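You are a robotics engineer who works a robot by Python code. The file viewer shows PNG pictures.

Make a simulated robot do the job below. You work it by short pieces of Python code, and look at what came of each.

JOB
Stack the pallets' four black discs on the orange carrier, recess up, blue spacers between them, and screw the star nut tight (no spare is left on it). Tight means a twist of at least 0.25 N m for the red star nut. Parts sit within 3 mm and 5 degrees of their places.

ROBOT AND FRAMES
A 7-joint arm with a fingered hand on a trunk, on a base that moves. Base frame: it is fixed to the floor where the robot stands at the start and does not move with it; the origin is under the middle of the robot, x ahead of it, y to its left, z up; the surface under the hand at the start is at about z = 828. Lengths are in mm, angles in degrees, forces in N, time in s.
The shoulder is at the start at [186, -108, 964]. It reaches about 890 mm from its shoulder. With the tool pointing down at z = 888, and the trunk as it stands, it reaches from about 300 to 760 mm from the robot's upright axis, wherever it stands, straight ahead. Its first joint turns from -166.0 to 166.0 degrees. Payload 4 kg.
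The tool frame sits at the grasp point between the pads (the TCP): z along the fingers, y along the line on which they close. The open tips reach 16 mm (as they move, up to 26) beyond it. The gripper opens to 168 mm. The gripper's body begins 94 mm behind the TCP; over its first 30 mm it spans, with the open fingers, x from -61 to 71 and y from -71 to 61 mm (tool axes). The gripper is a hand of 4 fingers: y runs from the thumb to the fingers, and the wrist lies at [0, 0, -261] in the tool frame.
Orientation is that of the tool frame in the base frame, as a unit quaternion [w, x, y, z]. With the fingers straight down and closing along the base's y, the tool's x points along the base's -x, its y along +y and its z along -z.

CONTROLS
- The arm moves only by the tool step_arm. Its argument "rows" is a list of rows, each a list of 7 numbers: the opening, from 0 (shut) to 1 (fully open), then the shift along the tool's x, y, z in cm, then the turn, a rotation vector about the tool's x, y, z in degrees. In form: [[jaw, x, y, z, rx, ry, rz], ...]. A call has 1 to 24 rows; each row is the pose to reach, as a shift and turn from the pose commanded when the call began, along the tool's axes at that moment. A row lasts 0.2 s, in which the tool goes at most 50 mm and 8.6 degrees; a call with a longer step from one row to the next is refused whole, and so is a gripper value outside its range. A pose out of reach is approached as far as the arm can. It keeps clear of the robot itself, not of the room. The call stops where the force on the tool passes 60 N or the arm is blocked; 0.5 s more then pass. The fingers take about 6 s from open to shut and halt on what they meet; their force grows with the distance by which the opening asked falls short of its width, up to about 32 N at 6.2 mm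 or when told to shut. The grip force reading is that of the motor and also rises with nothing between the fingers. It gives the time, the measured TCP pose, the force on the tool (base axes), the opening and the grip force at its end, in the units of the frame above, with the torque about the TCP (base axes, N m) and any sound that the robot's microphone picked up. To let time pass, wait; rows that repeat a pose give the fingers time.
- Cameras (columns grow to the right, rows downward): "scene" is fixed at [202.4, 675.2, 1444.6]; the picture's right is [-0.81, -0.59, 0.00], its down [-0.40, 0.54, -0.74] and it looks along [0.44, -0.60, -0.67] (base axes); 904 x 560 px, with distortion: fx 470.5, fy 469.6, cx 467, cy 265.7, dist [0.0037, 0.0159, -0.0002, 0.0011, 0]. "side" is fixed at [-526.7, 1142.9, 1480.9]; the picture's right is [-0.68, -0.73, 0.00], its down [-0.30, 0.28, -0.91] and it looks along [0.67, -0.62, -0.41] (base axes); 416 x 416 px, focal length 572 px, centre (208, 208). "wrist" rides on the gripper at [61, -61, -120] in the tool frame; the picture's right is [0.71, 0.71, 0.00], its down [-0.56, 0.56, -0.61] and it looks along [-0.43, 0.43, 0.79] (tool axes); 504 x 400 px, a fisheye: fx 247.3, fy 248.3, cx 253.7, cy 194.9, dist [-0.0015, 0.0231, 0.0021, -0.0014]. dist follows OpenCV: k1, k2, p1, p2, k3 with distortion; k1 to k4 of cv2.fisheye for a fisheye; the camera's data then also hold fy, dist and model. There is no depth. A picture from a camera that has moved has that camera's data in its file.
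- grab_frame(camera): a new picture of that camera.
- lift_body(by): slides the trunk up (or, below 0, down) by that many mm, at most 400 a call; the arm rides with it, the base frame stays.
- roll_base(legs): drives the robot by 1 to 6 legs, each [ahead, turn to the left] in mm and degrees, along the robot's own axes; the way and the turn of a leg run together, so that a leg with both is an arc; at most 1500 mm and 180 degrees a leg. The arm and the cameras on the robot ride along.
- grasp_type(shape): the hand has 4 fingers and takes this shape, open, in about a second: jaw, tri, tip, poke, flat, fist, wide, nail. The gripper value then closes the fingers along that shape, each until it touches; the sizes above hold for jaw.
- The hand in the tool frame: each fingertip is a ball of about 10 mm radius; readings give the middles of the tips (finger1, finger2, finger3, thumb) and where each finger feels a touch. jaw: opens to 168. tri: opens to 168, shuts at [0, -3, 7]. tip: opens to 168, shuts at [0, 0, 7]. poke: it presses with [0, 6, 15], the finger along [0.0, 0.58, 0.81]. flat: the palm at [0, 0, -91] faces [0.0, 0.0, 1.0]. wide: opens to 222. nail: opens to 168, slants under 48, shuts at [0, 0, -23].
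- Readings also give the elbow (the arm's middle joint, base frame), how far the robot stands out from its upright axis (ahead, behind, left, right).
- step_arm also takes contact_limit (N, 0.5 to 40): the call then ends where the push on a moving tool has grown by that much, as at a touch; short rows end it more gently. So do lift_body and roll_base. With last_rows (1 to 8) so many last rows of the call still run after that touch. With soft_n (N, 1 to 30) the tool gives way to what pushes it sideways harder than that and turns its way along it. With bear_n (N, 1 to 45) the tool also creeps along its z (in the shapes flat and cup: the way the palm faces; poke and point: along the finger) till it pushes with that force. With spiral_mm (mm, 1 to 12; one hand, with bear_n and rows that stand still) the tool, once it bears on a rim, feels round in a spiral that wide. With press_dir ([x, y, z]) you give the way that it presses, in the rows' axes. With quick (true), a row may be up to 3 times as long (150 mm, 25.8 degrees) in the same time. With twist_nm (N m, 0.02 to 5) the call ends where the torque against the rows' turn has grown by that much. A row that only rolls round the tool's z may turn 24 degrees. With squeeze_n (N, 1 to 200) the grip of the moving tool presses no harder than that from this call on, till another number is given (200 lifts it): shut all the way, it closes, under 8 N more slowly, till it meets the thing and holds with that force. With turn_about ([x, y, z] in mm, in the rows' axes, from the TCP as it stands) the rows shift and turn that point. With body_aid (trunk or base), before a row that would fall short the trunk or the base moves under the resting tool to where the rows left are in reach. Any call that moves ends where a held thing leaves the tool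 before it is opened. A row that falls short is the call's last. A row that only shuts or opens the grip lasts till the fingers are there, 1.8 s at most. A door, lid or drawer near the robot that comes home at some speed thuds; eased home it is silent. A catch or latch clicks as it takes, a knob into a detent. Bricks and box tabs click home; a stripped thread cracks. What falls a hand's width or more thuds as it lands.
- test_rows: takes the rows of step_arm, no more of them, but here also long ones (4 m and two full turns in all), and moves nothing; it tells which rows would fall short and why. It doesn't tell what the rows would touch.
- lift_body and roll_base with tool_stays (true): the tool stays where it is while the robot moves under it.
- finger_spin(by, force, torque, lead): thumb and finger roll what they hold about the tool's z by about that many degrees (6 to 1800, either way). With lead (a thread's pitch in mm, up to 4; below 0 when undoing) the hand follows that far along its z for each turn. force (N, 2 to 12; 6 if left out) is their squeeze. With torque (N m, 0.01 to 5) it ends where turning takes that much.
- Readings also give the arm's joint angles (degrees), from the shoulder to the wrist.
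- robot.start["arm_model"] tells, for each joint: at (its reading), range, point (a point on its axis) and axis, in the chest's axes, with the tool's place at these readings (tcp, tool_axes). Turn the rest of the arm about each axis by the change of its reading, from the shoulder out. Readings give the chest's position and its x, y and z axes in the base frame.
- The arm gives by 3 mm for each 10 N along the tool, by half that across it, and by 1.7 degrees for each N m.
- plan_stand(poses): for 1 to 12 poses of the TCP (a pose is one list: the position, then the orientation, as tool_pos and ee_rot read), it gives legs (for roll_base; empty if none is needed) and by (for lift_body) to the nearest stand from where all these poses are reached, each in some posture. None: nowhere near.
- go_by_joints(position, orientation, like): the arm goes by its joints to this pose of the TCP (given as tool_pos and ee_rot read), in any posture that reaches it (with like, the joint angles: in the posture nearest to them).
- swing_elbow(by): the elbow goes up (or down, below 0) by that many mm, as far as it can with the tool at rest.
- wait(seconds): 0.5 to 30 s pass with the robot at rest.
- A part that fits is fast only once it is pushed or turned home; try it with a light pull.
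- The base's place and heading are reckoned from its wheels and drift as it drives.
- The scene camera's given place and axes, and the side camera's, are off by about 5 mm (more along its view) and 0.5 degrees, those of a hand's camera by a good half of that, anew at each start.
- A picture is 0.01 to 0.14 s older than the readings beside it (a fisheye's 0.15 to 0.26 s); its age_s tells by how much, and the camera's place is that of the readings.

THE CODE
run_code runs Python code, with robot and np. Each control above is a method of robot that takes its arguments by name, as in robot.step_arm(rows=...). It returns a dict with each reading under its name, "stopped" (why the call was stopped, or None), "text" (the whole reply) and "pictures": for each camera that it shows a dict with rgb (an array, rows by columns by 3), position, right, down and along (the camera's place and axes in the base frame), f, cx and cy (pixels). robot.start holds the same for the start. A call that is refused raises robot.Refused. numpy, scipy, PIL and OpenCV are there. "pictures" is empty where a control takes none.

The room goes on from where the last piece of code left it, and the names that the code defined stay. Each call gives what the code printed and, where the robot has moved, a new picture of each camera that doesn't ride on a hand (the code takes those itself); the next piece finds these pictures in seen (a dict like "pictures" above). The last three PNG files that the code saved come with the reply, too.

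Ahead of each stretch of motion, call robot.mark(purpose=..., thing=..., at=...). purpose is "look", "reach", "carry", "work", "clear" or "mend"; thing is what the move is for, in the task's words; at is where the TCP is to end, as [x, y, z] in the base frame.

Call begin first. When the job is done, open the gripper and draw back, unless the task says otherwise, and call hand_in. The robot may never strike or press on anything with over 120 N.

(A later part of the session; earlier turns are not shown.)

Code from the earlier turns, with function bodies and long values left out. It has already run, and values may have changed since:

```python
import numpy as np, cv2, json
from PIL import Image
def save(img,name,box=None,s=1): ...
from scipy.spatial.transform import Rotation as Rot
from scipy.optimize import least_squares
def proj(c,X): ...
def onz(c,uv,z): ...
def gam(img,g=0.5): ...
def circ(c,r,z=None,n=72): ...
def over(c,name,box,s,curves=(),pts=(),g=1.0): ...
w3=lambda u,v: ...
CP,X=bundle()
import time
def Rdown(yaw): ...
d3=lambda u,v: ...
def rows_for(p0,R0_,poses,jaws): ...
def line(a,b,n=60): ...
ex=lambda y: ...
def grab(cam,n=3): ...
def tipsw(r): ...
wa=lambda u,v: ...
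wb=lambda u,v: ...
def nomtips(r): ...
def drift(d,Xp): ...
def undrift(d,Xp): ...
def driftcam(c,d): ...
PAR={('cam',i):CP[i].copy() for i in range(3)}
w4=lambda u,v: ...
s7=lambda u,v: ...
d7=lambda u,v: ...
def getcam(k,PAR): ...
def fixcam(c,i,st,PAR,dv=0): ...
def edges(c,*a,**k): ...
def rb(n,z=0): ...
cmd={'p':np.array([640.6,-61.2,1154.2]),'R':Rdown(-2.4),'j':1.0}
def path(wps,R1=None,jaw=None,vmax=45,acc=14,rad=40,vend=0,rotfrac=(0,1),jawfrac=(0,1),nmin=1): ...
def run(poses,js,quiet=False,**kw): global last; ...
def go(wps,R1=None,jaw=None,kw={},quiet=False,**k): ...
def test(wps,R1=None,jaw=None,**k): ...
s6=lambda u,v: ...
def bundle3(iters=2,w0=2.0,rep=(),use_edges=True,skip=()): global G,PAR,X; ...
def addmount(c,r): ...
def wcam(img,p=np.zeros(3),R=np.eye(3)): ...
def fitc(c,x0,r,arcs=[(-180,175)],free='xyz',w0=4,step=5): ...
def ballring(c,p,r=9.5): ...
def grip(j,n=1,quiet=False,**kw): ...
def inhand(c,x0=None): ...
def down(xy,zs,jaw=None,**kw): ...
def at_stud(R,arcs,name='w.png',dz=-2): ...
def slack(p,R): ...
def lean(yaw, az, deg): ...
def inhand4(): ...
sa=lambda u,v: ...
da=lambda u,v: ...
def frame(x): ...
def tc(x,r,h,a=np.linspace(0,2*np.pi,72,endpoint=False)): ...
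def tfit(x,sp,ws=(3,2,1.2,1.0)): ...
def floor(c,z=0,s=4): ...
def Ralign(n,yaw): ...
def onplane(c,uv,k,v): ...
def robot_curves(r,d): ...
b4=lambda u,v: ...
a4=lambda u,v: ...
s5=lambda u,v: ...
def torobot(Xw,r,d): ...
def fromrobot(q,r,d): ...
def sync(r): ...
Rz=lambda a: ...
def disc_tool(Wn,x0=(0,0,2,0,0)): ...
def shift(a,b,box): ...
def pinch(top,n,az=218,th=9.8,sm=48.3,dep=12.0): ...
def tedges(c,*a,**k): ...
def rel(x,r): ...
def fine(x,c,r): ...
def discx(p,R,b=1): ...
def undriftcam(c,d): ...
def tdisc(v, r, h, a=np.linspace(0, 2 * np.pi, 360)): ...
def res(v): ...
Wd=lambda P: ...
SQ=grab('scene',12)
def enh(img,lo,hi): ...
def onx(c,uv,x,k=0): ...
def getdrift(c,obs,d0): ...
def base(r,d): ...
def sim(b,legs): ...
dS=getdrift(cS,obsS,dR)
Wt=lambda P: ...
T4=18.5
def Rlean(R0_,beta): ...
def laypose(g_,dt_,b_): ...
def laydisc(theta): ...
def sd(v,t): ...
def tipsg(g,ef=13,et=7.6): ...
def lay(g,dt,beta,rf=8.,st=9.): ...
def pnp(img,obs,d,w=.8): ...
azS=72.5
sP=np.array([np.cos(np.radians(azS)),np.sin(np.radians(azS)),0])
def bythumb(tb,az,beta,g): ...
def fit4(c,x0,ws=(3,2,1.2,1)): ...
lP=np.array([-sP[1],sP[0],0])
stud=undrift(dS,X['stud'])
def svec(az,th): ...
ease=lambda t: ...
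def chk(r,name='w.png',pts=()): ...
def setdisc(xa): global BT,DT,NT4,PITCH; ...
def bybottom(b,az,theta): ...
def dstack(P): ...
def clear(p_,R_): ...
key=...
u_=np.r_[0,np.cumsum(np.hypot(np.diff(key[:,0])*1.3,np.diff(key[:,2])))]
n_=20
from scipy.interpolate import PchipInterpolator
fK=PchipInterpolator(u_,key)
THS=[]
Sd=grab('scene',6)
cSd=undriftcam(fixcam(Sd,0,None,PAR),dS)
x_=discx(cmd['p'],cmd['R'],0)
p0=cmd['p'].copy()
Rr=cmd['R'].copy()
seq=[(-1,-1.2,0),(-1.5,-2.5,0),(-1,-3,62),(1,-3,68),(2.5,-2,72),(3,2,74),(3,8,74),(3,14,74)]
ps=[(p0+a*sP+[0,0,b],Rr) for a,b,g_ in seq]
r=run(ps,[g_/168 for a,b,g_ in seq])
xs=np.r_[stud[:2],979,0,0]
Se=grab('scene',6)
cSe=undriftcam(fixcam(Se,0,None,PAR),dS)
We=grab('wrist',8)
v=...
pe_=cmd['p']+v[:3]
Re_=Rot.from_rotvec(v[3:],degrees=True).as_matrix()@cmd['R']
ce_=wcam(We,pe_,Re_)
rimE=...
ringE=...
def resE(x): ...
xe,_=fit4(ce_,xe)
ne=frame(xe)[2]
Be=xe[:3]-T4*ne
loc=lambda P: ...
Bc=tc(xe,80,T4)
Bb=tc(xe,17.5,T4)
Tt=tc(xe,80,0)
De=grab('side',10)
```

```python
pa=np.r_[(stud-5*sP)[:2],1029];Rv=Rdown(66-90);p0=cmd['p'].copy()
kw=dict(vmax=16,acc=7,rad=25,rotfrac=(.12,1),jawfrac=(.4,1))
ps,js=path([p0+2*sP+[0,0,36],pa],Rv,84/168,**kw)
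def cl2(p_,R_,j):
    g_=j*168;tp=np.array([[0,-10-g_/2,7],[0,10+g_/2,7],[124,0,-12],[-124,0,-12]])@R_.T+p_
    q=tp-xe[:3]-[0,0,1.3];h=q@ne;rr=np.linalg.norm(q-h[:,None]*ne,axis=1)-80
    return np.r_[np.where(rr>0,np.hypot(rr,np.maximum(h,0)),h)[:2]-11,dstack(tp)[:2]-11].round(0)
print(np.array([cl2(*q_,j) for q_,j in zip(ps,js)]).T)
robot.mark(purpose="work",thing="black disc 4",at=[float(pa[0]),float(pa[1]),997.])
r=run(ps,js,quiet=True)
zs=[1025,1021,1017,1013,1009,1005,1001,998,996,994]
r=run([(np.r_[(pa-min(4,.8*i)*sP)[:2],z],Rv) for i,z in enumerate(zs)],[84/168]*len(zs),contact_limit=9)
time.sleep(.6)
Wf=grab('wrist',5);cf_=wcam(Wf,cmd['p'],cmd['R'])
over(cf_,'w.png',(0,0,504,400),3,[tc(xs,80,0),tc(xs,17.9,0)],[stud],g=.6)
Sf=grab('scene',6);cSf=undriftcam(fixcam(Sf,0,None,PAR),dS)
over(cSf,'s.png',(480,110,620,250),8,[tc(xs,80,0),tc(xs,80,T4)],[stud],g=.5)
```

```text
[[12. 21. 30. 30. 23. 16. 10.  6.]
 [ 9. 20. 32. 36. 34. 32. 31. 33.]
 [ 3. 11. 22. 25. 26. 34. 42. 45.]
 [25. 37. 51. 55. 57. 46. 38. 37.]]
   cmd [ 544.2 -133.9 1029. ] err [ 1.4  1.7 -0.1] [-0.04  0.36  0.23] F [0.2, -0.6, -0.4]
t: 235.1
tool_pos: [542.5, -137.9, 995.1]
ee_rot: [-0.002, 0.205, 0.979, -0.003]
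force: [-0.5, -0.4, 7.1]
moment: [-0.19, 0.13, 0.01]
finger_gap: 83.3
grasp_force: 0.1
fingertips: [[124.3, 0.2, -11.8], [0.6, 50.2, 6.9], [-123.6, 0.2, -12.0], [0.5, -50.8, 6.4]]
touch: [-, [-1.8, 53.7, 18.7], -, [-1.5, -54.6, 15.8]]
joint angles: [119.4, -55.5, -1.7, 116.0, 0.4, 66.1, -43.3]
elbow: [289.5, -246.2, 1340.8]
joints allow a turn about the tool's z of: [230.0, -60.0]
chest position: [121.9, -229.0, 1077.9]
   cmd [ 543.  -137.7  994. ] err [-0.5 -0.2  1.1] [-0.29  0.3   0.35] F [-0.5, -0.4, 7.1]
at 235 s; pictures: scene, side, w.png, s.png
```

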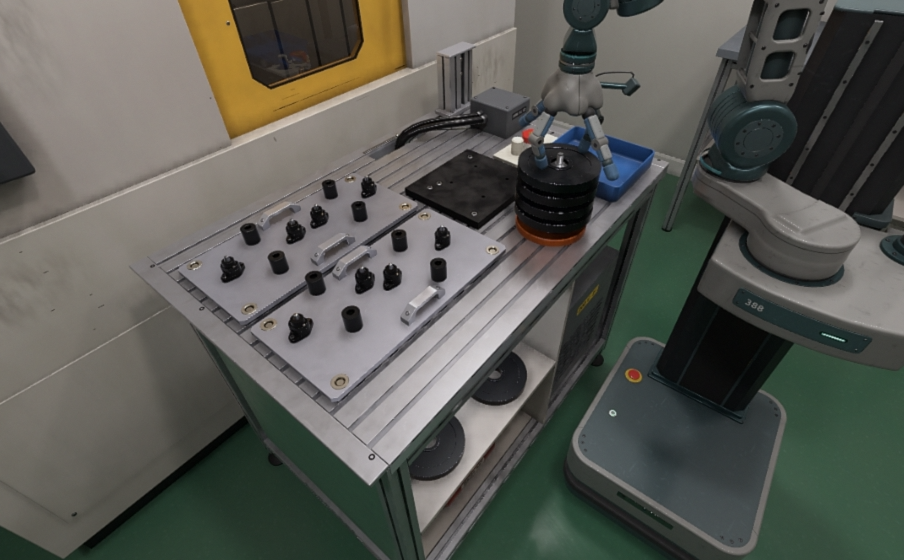

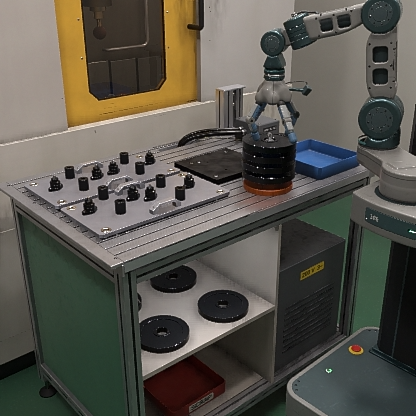

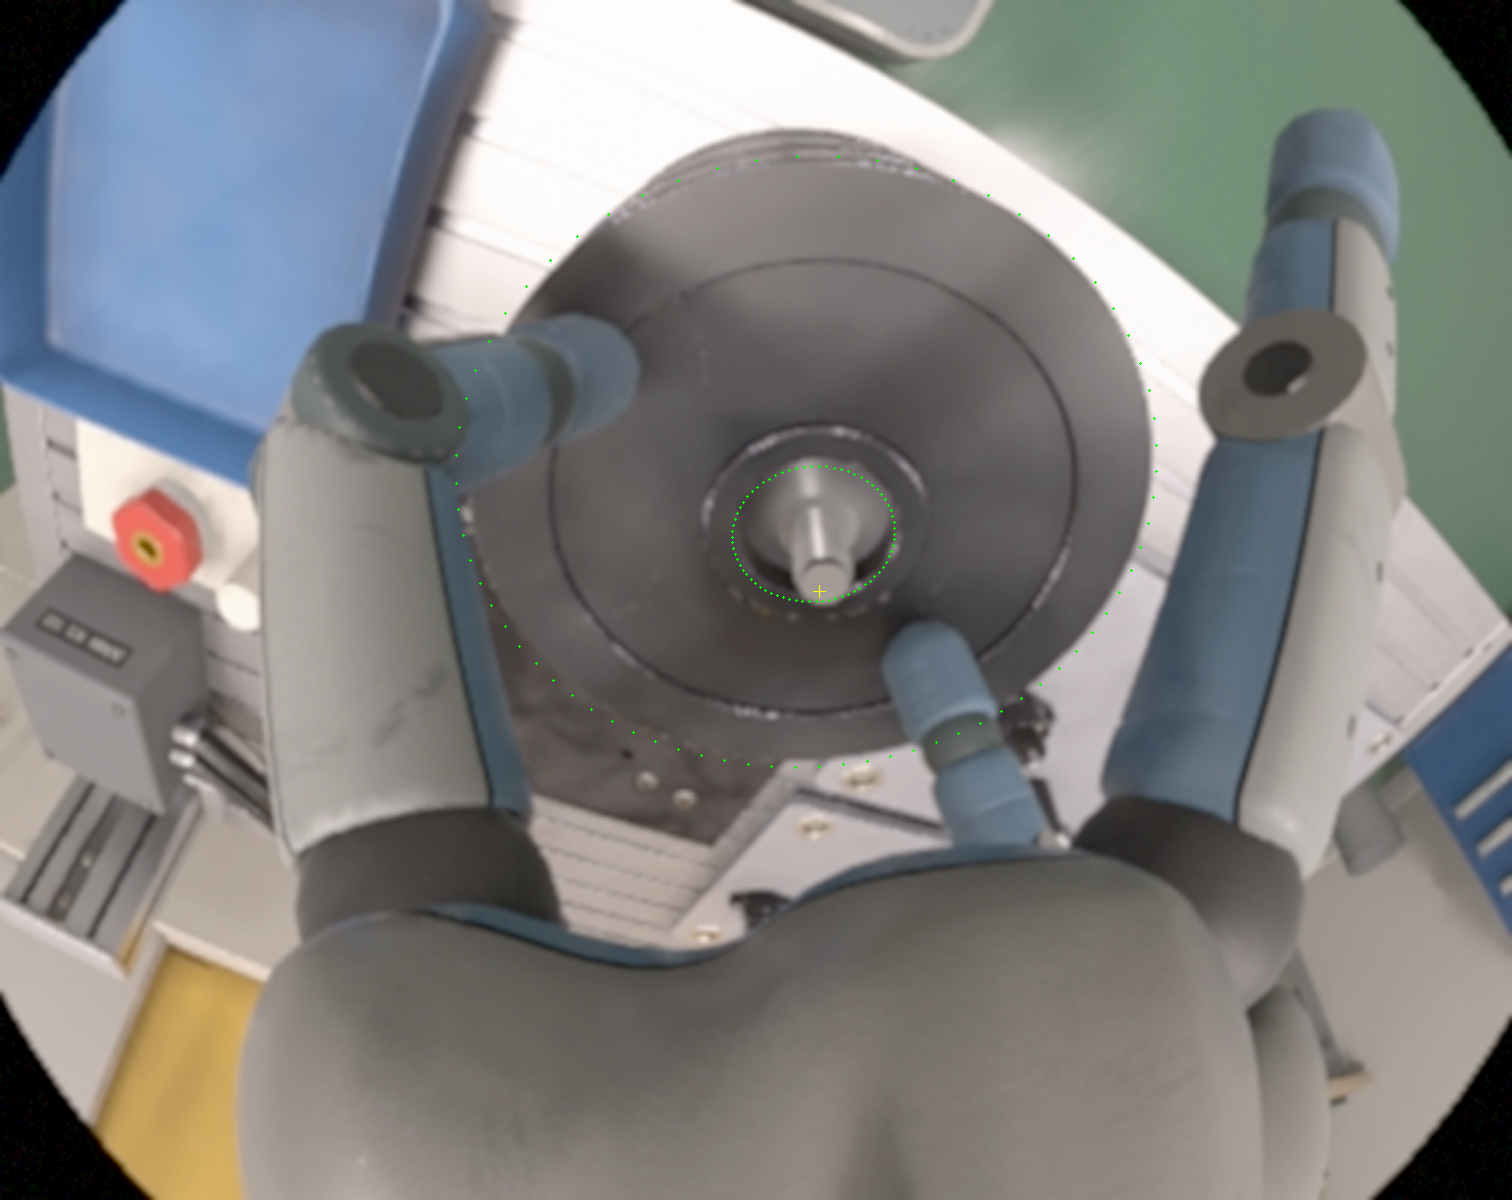

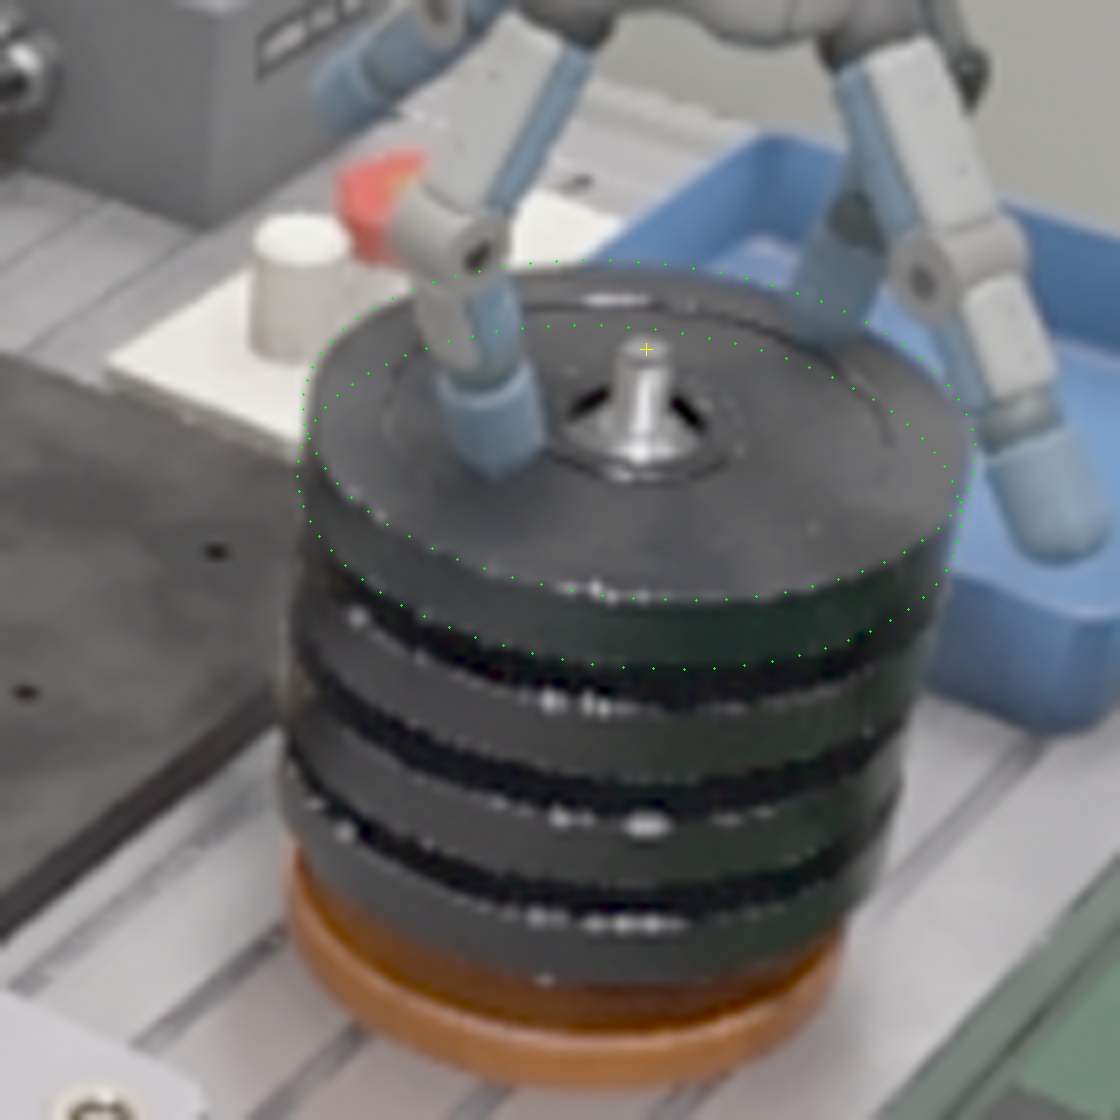

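```python
Wf=grab('wrist',12)
v=pnp(Wf,dict(b7=(860,778),b2=(815,828),sc3=(685,798),sc5=(647,781),b3=(1380,743),peg=(238,607),nut=(147,549)),dS,w=.5)
pf_=cmd['p']+v[:3];Rf_=Rot.from_rotvec(v[3:],degrees=True).as_matrix()@cmd['R'];cf_=wcam(Wf,pf_,Rf_)
xf,_=fit4(cf_,xs-[0,0,1.3,0,0],ws=(4,3,2,1.2,1))
print(fitc(cf_,np.r_[onz(cf_,w3(825,578),996.5)],5.2,free='xy',step=10))
nut=undrift(dS,X['nut']);peg=undrift(dS,X['peg']);print(nut,peg)
def rect(c,cen,z,half=45,s=8):
    g=np.arange(-half,half,1/s);xx,yy=np.meshgrid(g,-g)
    uv=proj(c,np.stack([cen[0]+xx.ravel(),cen[1]+yy.ravel(),np.full(xx.size,z)],1)).reshape(*xx.shape,2).astype(np.float32)
    im=cv2.remap(c['rgb'],uv[...,0],uv[...,1],cv2.INTER_CUBIC)
    for rr_ in(10,20,25,30): 
        for a in np.arange(0,360,10): cv2.circle(im,(int(half*s+rr_*s*np.cos(np.radians(a))),int(half*s-rr_*s*np.sin(np.radians(a)))),1,(0,255,0),-1)
    return im
cS0=undriftcam(fixcam(SQ,0,None,PAR),dS)
Image.fromarray(np.hstack([rect(cf_,nut,867),rect(cS0,nut,867)])).save('n.png')
save(Wf['rgb'],'w.png',(25,150,95,220),14)
save(SQ['rgb'],'s.png',(505,120,555,160),22)
```

```text
pnp [ 1.89 -0.81  2.24 -0.12  0.27  0.5 ] [ 0.7  0.2  0.2 -0.5 -0.6  0.  -0.9  0.1  0.1 -0.1  0.6  0.8 -0.2 -0.6 -0.1  0.1  0.3]
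[ 547.2 -129.   977.6] normal [-0.006  0.     1.   ] tilt 0.3 az 179.3 168 0.25
[ 547.7 -128.7  976.9] normal [-0.01  -0.007  1.   ] tilt 0.7 az -145.0 107 0.2
(array([ 548.04, -128.4 ,  996.5 ,    5.2 ]), 32, 0.15)
[ 739.9930201  -410.41835708  867.06061594] [ 748.61633456 -343.48741113  876.94118049]
at 235 s; pictures: n.png, w.png, s.png
```

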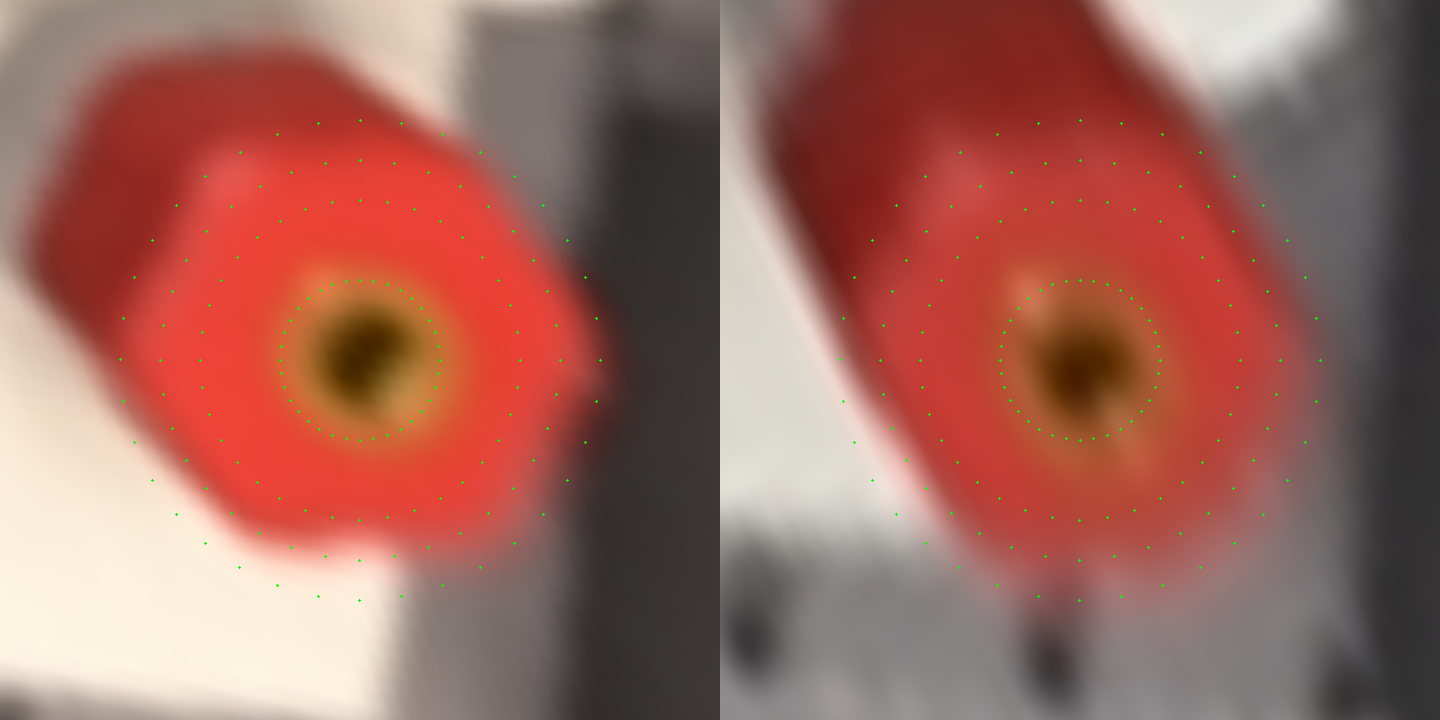

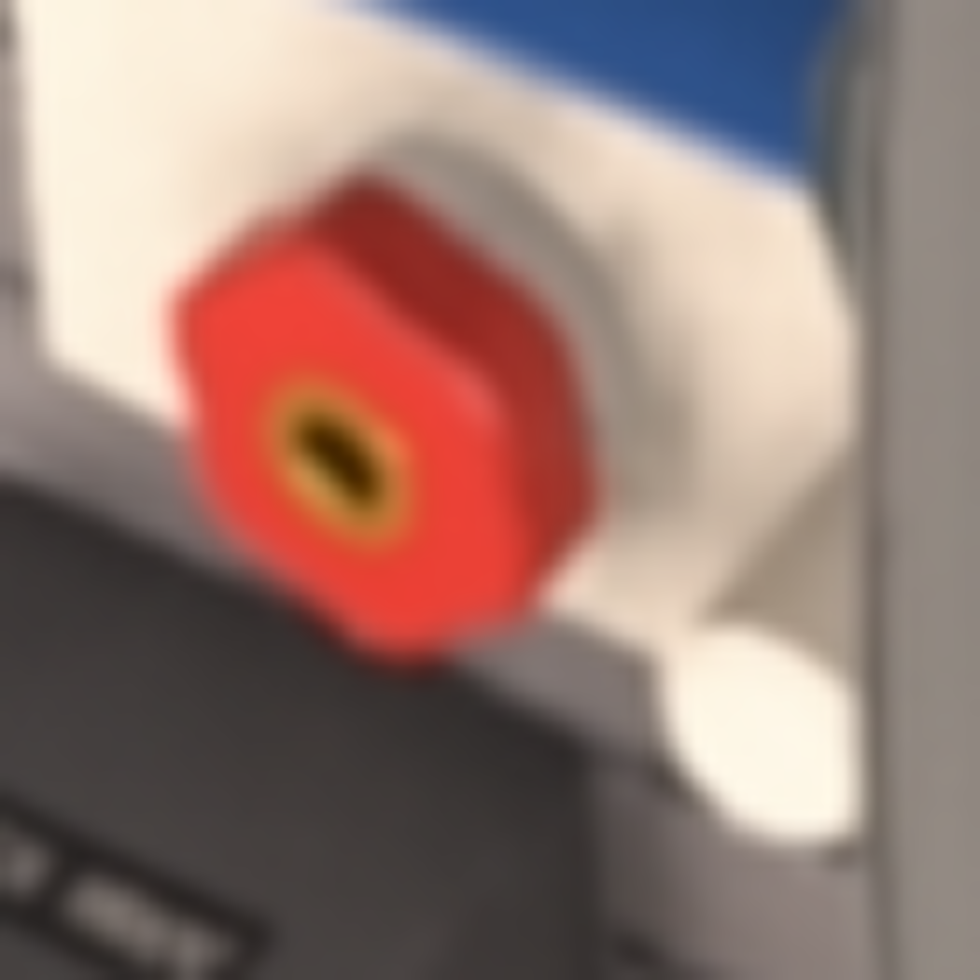

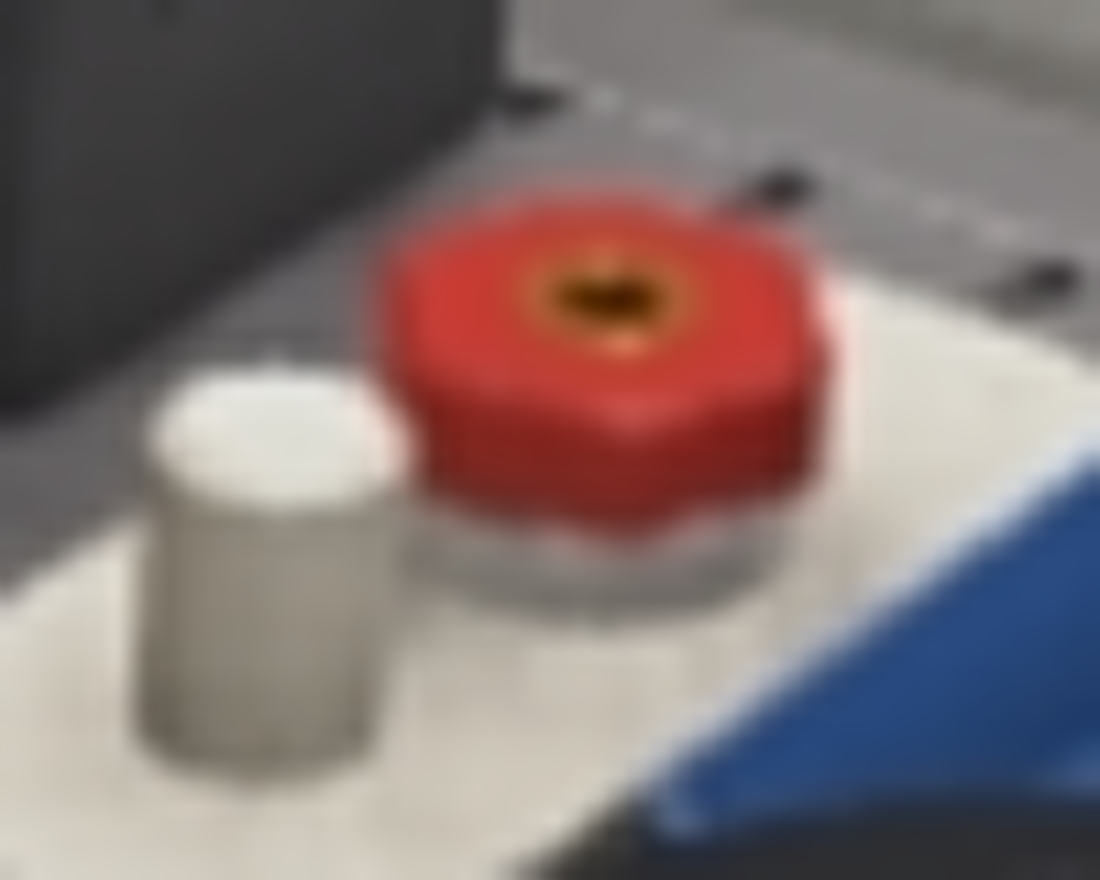

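```python
pu=cmd['p']+[6,-6,32]
robot.mark(purpose="clear",thing="black disc 4",at=[float(v) for v in pu])
r=go([cmd['p']+[0,0,16],pu],Rdown(80-90),cmd['j'],quiet=True,vmax=20,acc=10,rotfrac=(.3,1))
pre=np.r_[nut[:2],902];RN=Rdown(135.5-90)
robot.mark(purpose="reach",thing="red star nut",at=[float(nut[0]),float(nut[1]),864.5])
r=robot.grasp_type(shape='jaw');cmd['j']=1.0;print(r['finger_gap'],r['tool_pos'],r.get('touch'))
kw=dict(vmax=26,acc=9,rad=[(150,70)],rotfrac=(0,.85),jawfrac=(0,.97),nmin=17)
ps,js=path([np.r_[nut[:2],1010],pre],RN,76/168,**kw);print(len(ps))
tp=[np.array([[0,-1,0],[0,1,0],[1,0,0],[-1,0,0]])*(10+j*84)+[0,0,7] for j in js]
print([round(dstack(t_@R_.T+p_).min()-11) for t_,(p_,R_) in zip(tp,ps)])
t_=robot.test_rows(rows=rows_for(cmd['p'],cmd['R'],ps,js))['text'];print(t_)
if t_.startswith('every row'):
    r=run(ps,js)
    time.sleep(.6)
    Wg=grab('wrist',6);cg=wcam(Wg,cmd['p'],cmd['R'])
    over(cg,'w.png',(0,0,504,400),3,[circ(nut,29),circ(nut,24),circ(nut,11,n=24)],[nut,peg],g=.8)
    Image.fromarray(rect(cg,nut,866)).save('n.png')
```

```text
cmd [ 549.  -143.7 1026. ] err [ 3.1  1.4 -0.5] [-0.11  0.01  0.48] F [-0.1, -0.4, -0.4]
167.8 [551.8, -142.3, 1025.3] None
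18
[59, 47, 32, 27, 36, 53, 54, 63, 79, 98, 121, 144, 166, 185, 197, 200, 203, 204]
every row is in reach
fingertips at the last pose, as now bent (base frame): [[674.0, -478.0, 895.0], [674.0, -345.0, 894.0], [807.0, -342.0, 894.0], [807.0, -475.0, 894.0]]
t: 241.2
tool_pos: [742.1, -408.7, 901.7]
ee_rot: [-0.001, -0.387, 0.922, 0.0]
force: [0.3, 0.9, -0.1]
moment: [-0.01, -0.02, 0.01]
finger_gap: 75.1
grasp_force: 0.0
fingertips: [[46.5, 0.1, 6.2], [0.3, 45.9, 7.1], [-46.2, 0.0, 6.0], [0.0, -47.1, 5.8]]
joint angles: [129.4, -27.5, 51.3, 56.5, 0.1, 72.3, -150.4]
elbow: [467.6, -339.7, 1215.5]
joints allow a turn about the tool's z of: [330.0, -20.0]
chest position: [121.8, -227.9, 1078.7]
   cmd [ 740.  -410.4  902. ] err [ 2.1  1.7 -0.3] [-0.04  0.11  0.04] F [0.3, 0.9, -0.1]
at 241 s; pictures: scene, side, w.png, n.png
```

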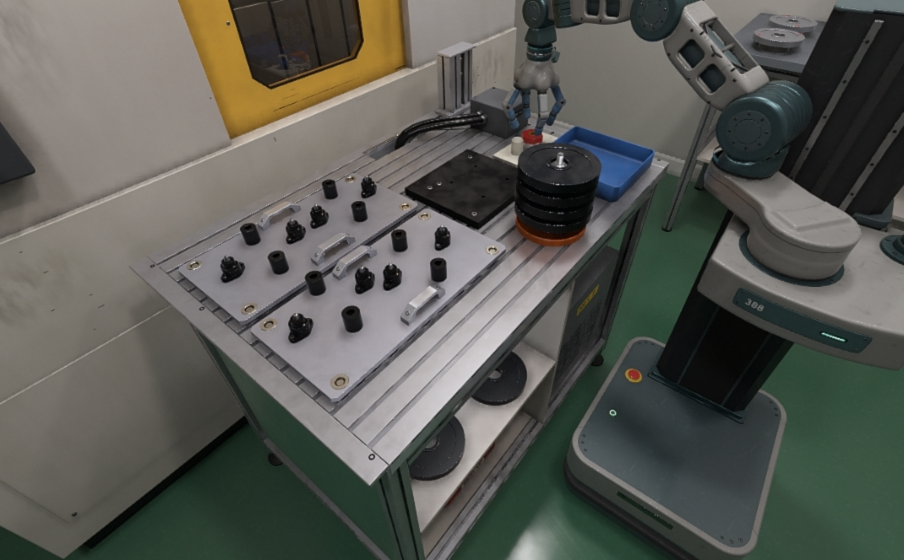

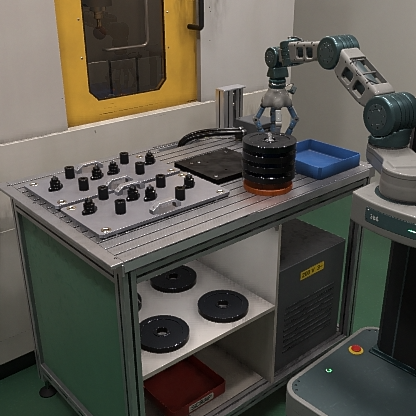

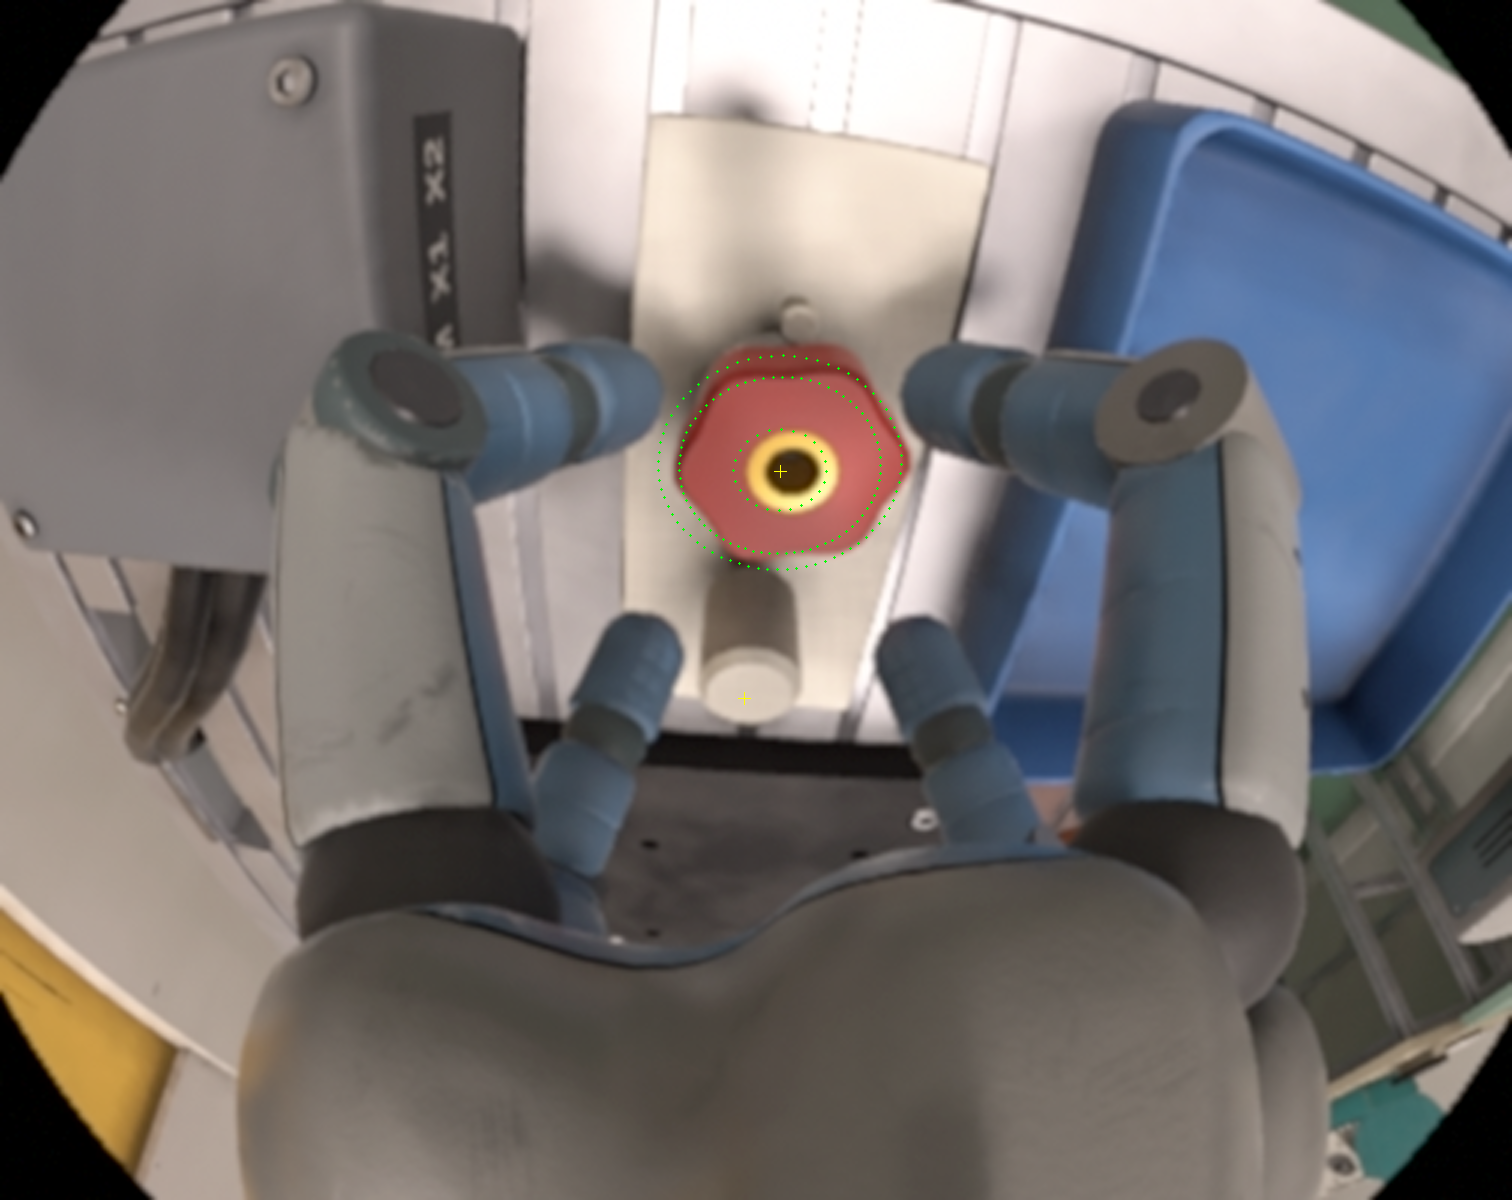

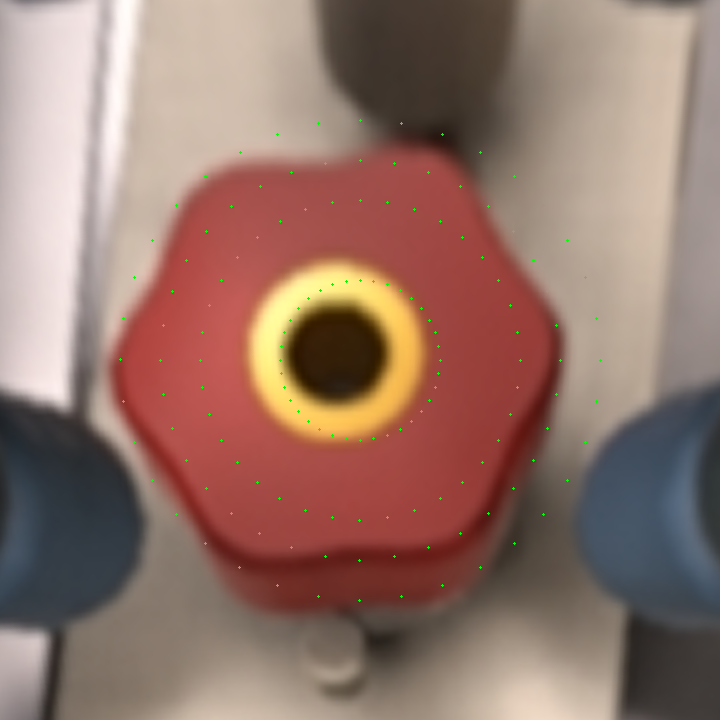

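```python
pN=np.r_[nut[:2]+[-3.2,-.5],866.5];RN=Rdown(139-90)
ps,js=path([np.r_[pN[:2],885],pN],RN,70/168,vmax=12,acc=7,rad=10)
r=run(ps,js,quiet=True);print(r.get('touch'),r['finger_gap'])
if not r.get('touch') and abs(r['force'][2])<3:
    r=grip(0,2,squeeze_n=24)
time.sleep(.6)
Wh=grab('wrist',6);ch_=wcam(Wh,cmd['p'],cmd['R'])
print(fitc(ch_,np.r_[pN[:2]+[.6,.9],866],11,free='xyr'))
over(ch_,'w.png',(150,80,370,260),6,[circ(pN,28,866),circ(pN,11,866,n=24)],g=.8)
```

```text
cmd [ 736.8 -410.9  866.5] err [ 2.4  1.4 -1.7] [-0.05  0.1   0.13] F [0.0, -0.9, -0.1]
None 69.6
t: 244.2
tool_pos: [739.4, -409.6, 864.5]
ee_rot: [-0.001, -0.416, 0.91, 0.0]
force: [0.2, -0.3, 0.0]
mean force: [0.33, -0.19, 0.31]
moment: [-0.01, -0.02, 0.02]
finger_gap: 51.3
grasp_force: 24.1
fingertips: [[33.3, 0.2, 6.2], [-0.1, 33.8, 5.8], [-32.4, 0.4, 6.1], [-0.2, -31.8, 4.8]]
touch: [[27.2, 0.4, 6.1], [0.2, 28.1, 6.7], [-26.7, -0.2, 6.5], [0.4, -25.2, 6.5]]
joint angles: [130.5, -28.6, 53.5, 59.8, 0.0, 66.9, -153.8]
elbow: [470.3, -343.1, 1205.3]
joints allow a turn about the tool's z of: [340.0, -10.0]
chest position: [121.8, -227.9, 1078.7]
   cmd [ 736.8 -410.9  866.5] err [ 2.6  1.3 -2. ] [-0.05  0.1   0.13] F [0.2, -0.3, 0.0]
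(array([ 736.7 , -407.03,  866.  ,   11.07]), 72, 0.1)
at 244 s; pictures: scene, side, w.png
```

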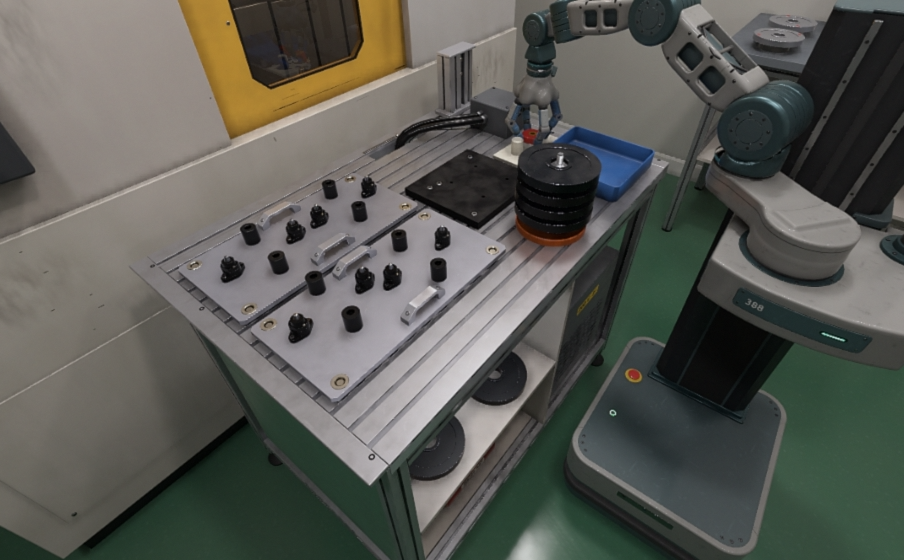

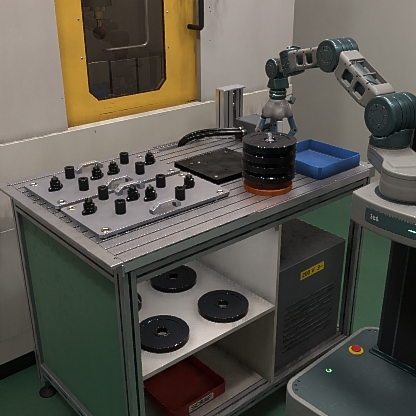

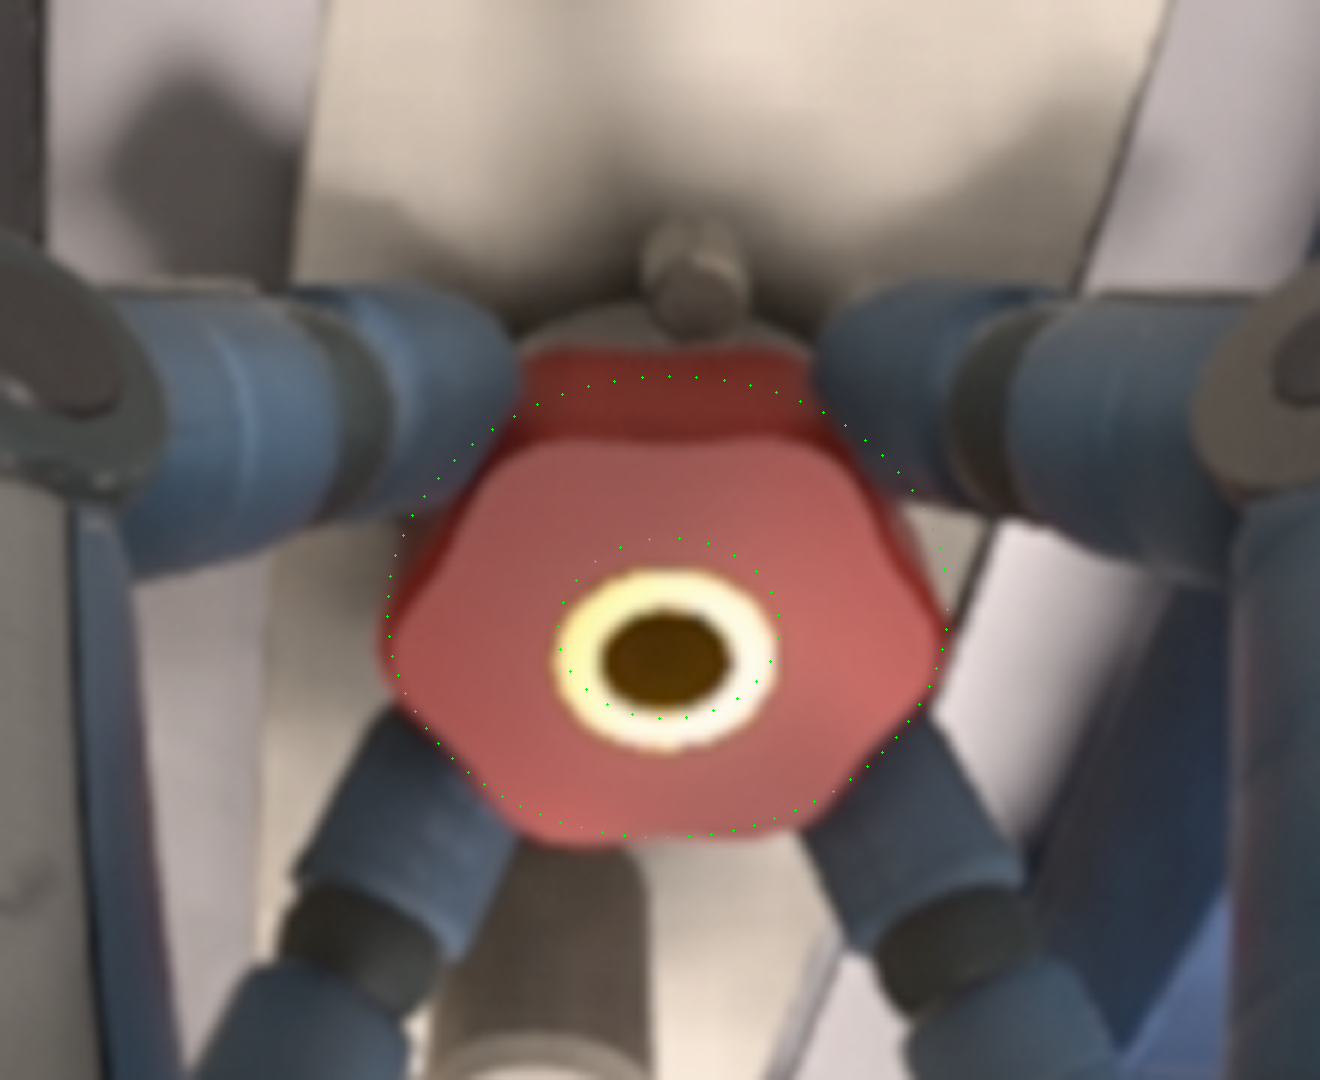

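```python
pS=np.array([542.9,-129.2,1036]);RS_=Rdown(178-90)
kw=dict(vmax=40,acc=10,rad=[(130,150),(30,6)],rotfrac=(.25,1))
ps,js=path([np.r_[pN[:2],1052],np.r_[pS[:2],1050],pS],RS_,0,**kw);print(len(ps))
print([round(dstack(circ(p_,26,p_[2]-27)).min()) for p_,R_ in ps],np.round(ps[1][0]-pN),np.round(ps[2][0]-pN))
t_=robot.test_rows(rows=rows_for(cmd['p'],cmd['R'],ps,js))['text'];print(t_)
if t_.startswith('every row'):
    robot.mark(purpose="carry",thing="red star nut",at=[542.9,-129.2,1022.])
    r=run(ps,js)
    time.sleep(.6)
    Wi=grab('wrist',6);ci=wcam(Wi,cmd['p'],cmd['R'])
    print(fitc(ci,cmd['p']+[0,0,3],11,free='xyr'))
    fd=fitc(ci,np.r_[cmd['p'][:2],977.7],80,arcs=[(-75,75)],free='xy',step=3,w0=5);print(fd)
    fr_=fitc(ci,np.r_[cmd['p'][:2],977.7],60.4,arcs=[(-35,35)],free='xy',step=3,w0=5);print(fr_)
    over(ci,'w.png',(0,0,504,400),3,[circ(fd[0],80),circ(fd[0],60.4)],g=.7)
    Si=grab('scene',8);cSi=undriftcam(fixcam(Si,0,None,PAR),dS)
    over(cSi,'s.png',(525,110,600,180),15,[circ(stud,25,1009,n=36)],[stud],g=.6)
    Di=grab('side',8);cDi=undriftcam(fixcam(Di,1,None,PAR),dS)
    over(cDi,'d.png',(245,110,300,160),18,[circ(stud,25,1009,n=36)],[stud],g=.6)
```

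```text
16
[234, 234, 234, 232, 221, 201, 174, 145, 114, 89, 76, 50, 26, 26, 25, 21] [ 0.  0. 23.] [ 0.  0. 50.]
every row is in reach
fingertips at the last pose, as now bent (base frame): [[542.0, -162.0, 1029.0], [510.0, -128.0, 1029.0], [545.0, -96.0, 1029.0], [576.0, -130.0, 1030.0]]
STOPPED stopped in row 12: the arm was blocked (arm near the robot's body); the commanded pose is now the measured one
t: 246.9
tool_pos: [633.9, -263.9, 1049.2]
ee_rot: [0.0, -0.558, 0.83, -0.004]
force: [-0.4, 0.4, -2.0]
moment: [-0.04, -0.05, 0.02]
finger_gap: 51.3
grasp_force: 24.1
fingertips: [[33.3, 0.2, 6.2], [-0.1, 33.8, 5.8], [-32.4, 0.4, 6.1], [-0.2, -31.8, 4.8]]
touch: [[26.6, -0.1, 5.5], [0.0, 27.6, 5.7], [-27.0, -0.2, 5.6], [-0.4, -25.8, 6.5]]
joint angles: [131.6, -47.7, 15.1, 84.7, 1.6, 80.2, -156.0]
elbow: [349.9, -279.2, 1321.8]
joints allow a turn about the tool's z of: [350.0, 0.0]
chest position: [121.5, -228.1, 1078.6]
stops so far: 1
stopped in row 12: the arm was blocked (arm near the robot's body); the commanded pose is now the measured one
   cmd [ 633.9 -263.9 1049.2] err [0. 0. 0.] [ -0.33  -0.32 -20.17] F [-0.4, 0.4, -2.0]
(array([ 633.32, -262.76, 1052.2 ,   10.62]), 72, 0.09)
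(array([ 636.02, -263.91,  977.7 ,   80.  ]), 6, 0.15)
(array([ 635.09, -262.67,  977.7 ,   60.4 ]), 3, 0.1)
at 247 s; pictures: scene, side, w.png, s.png, d.png
```

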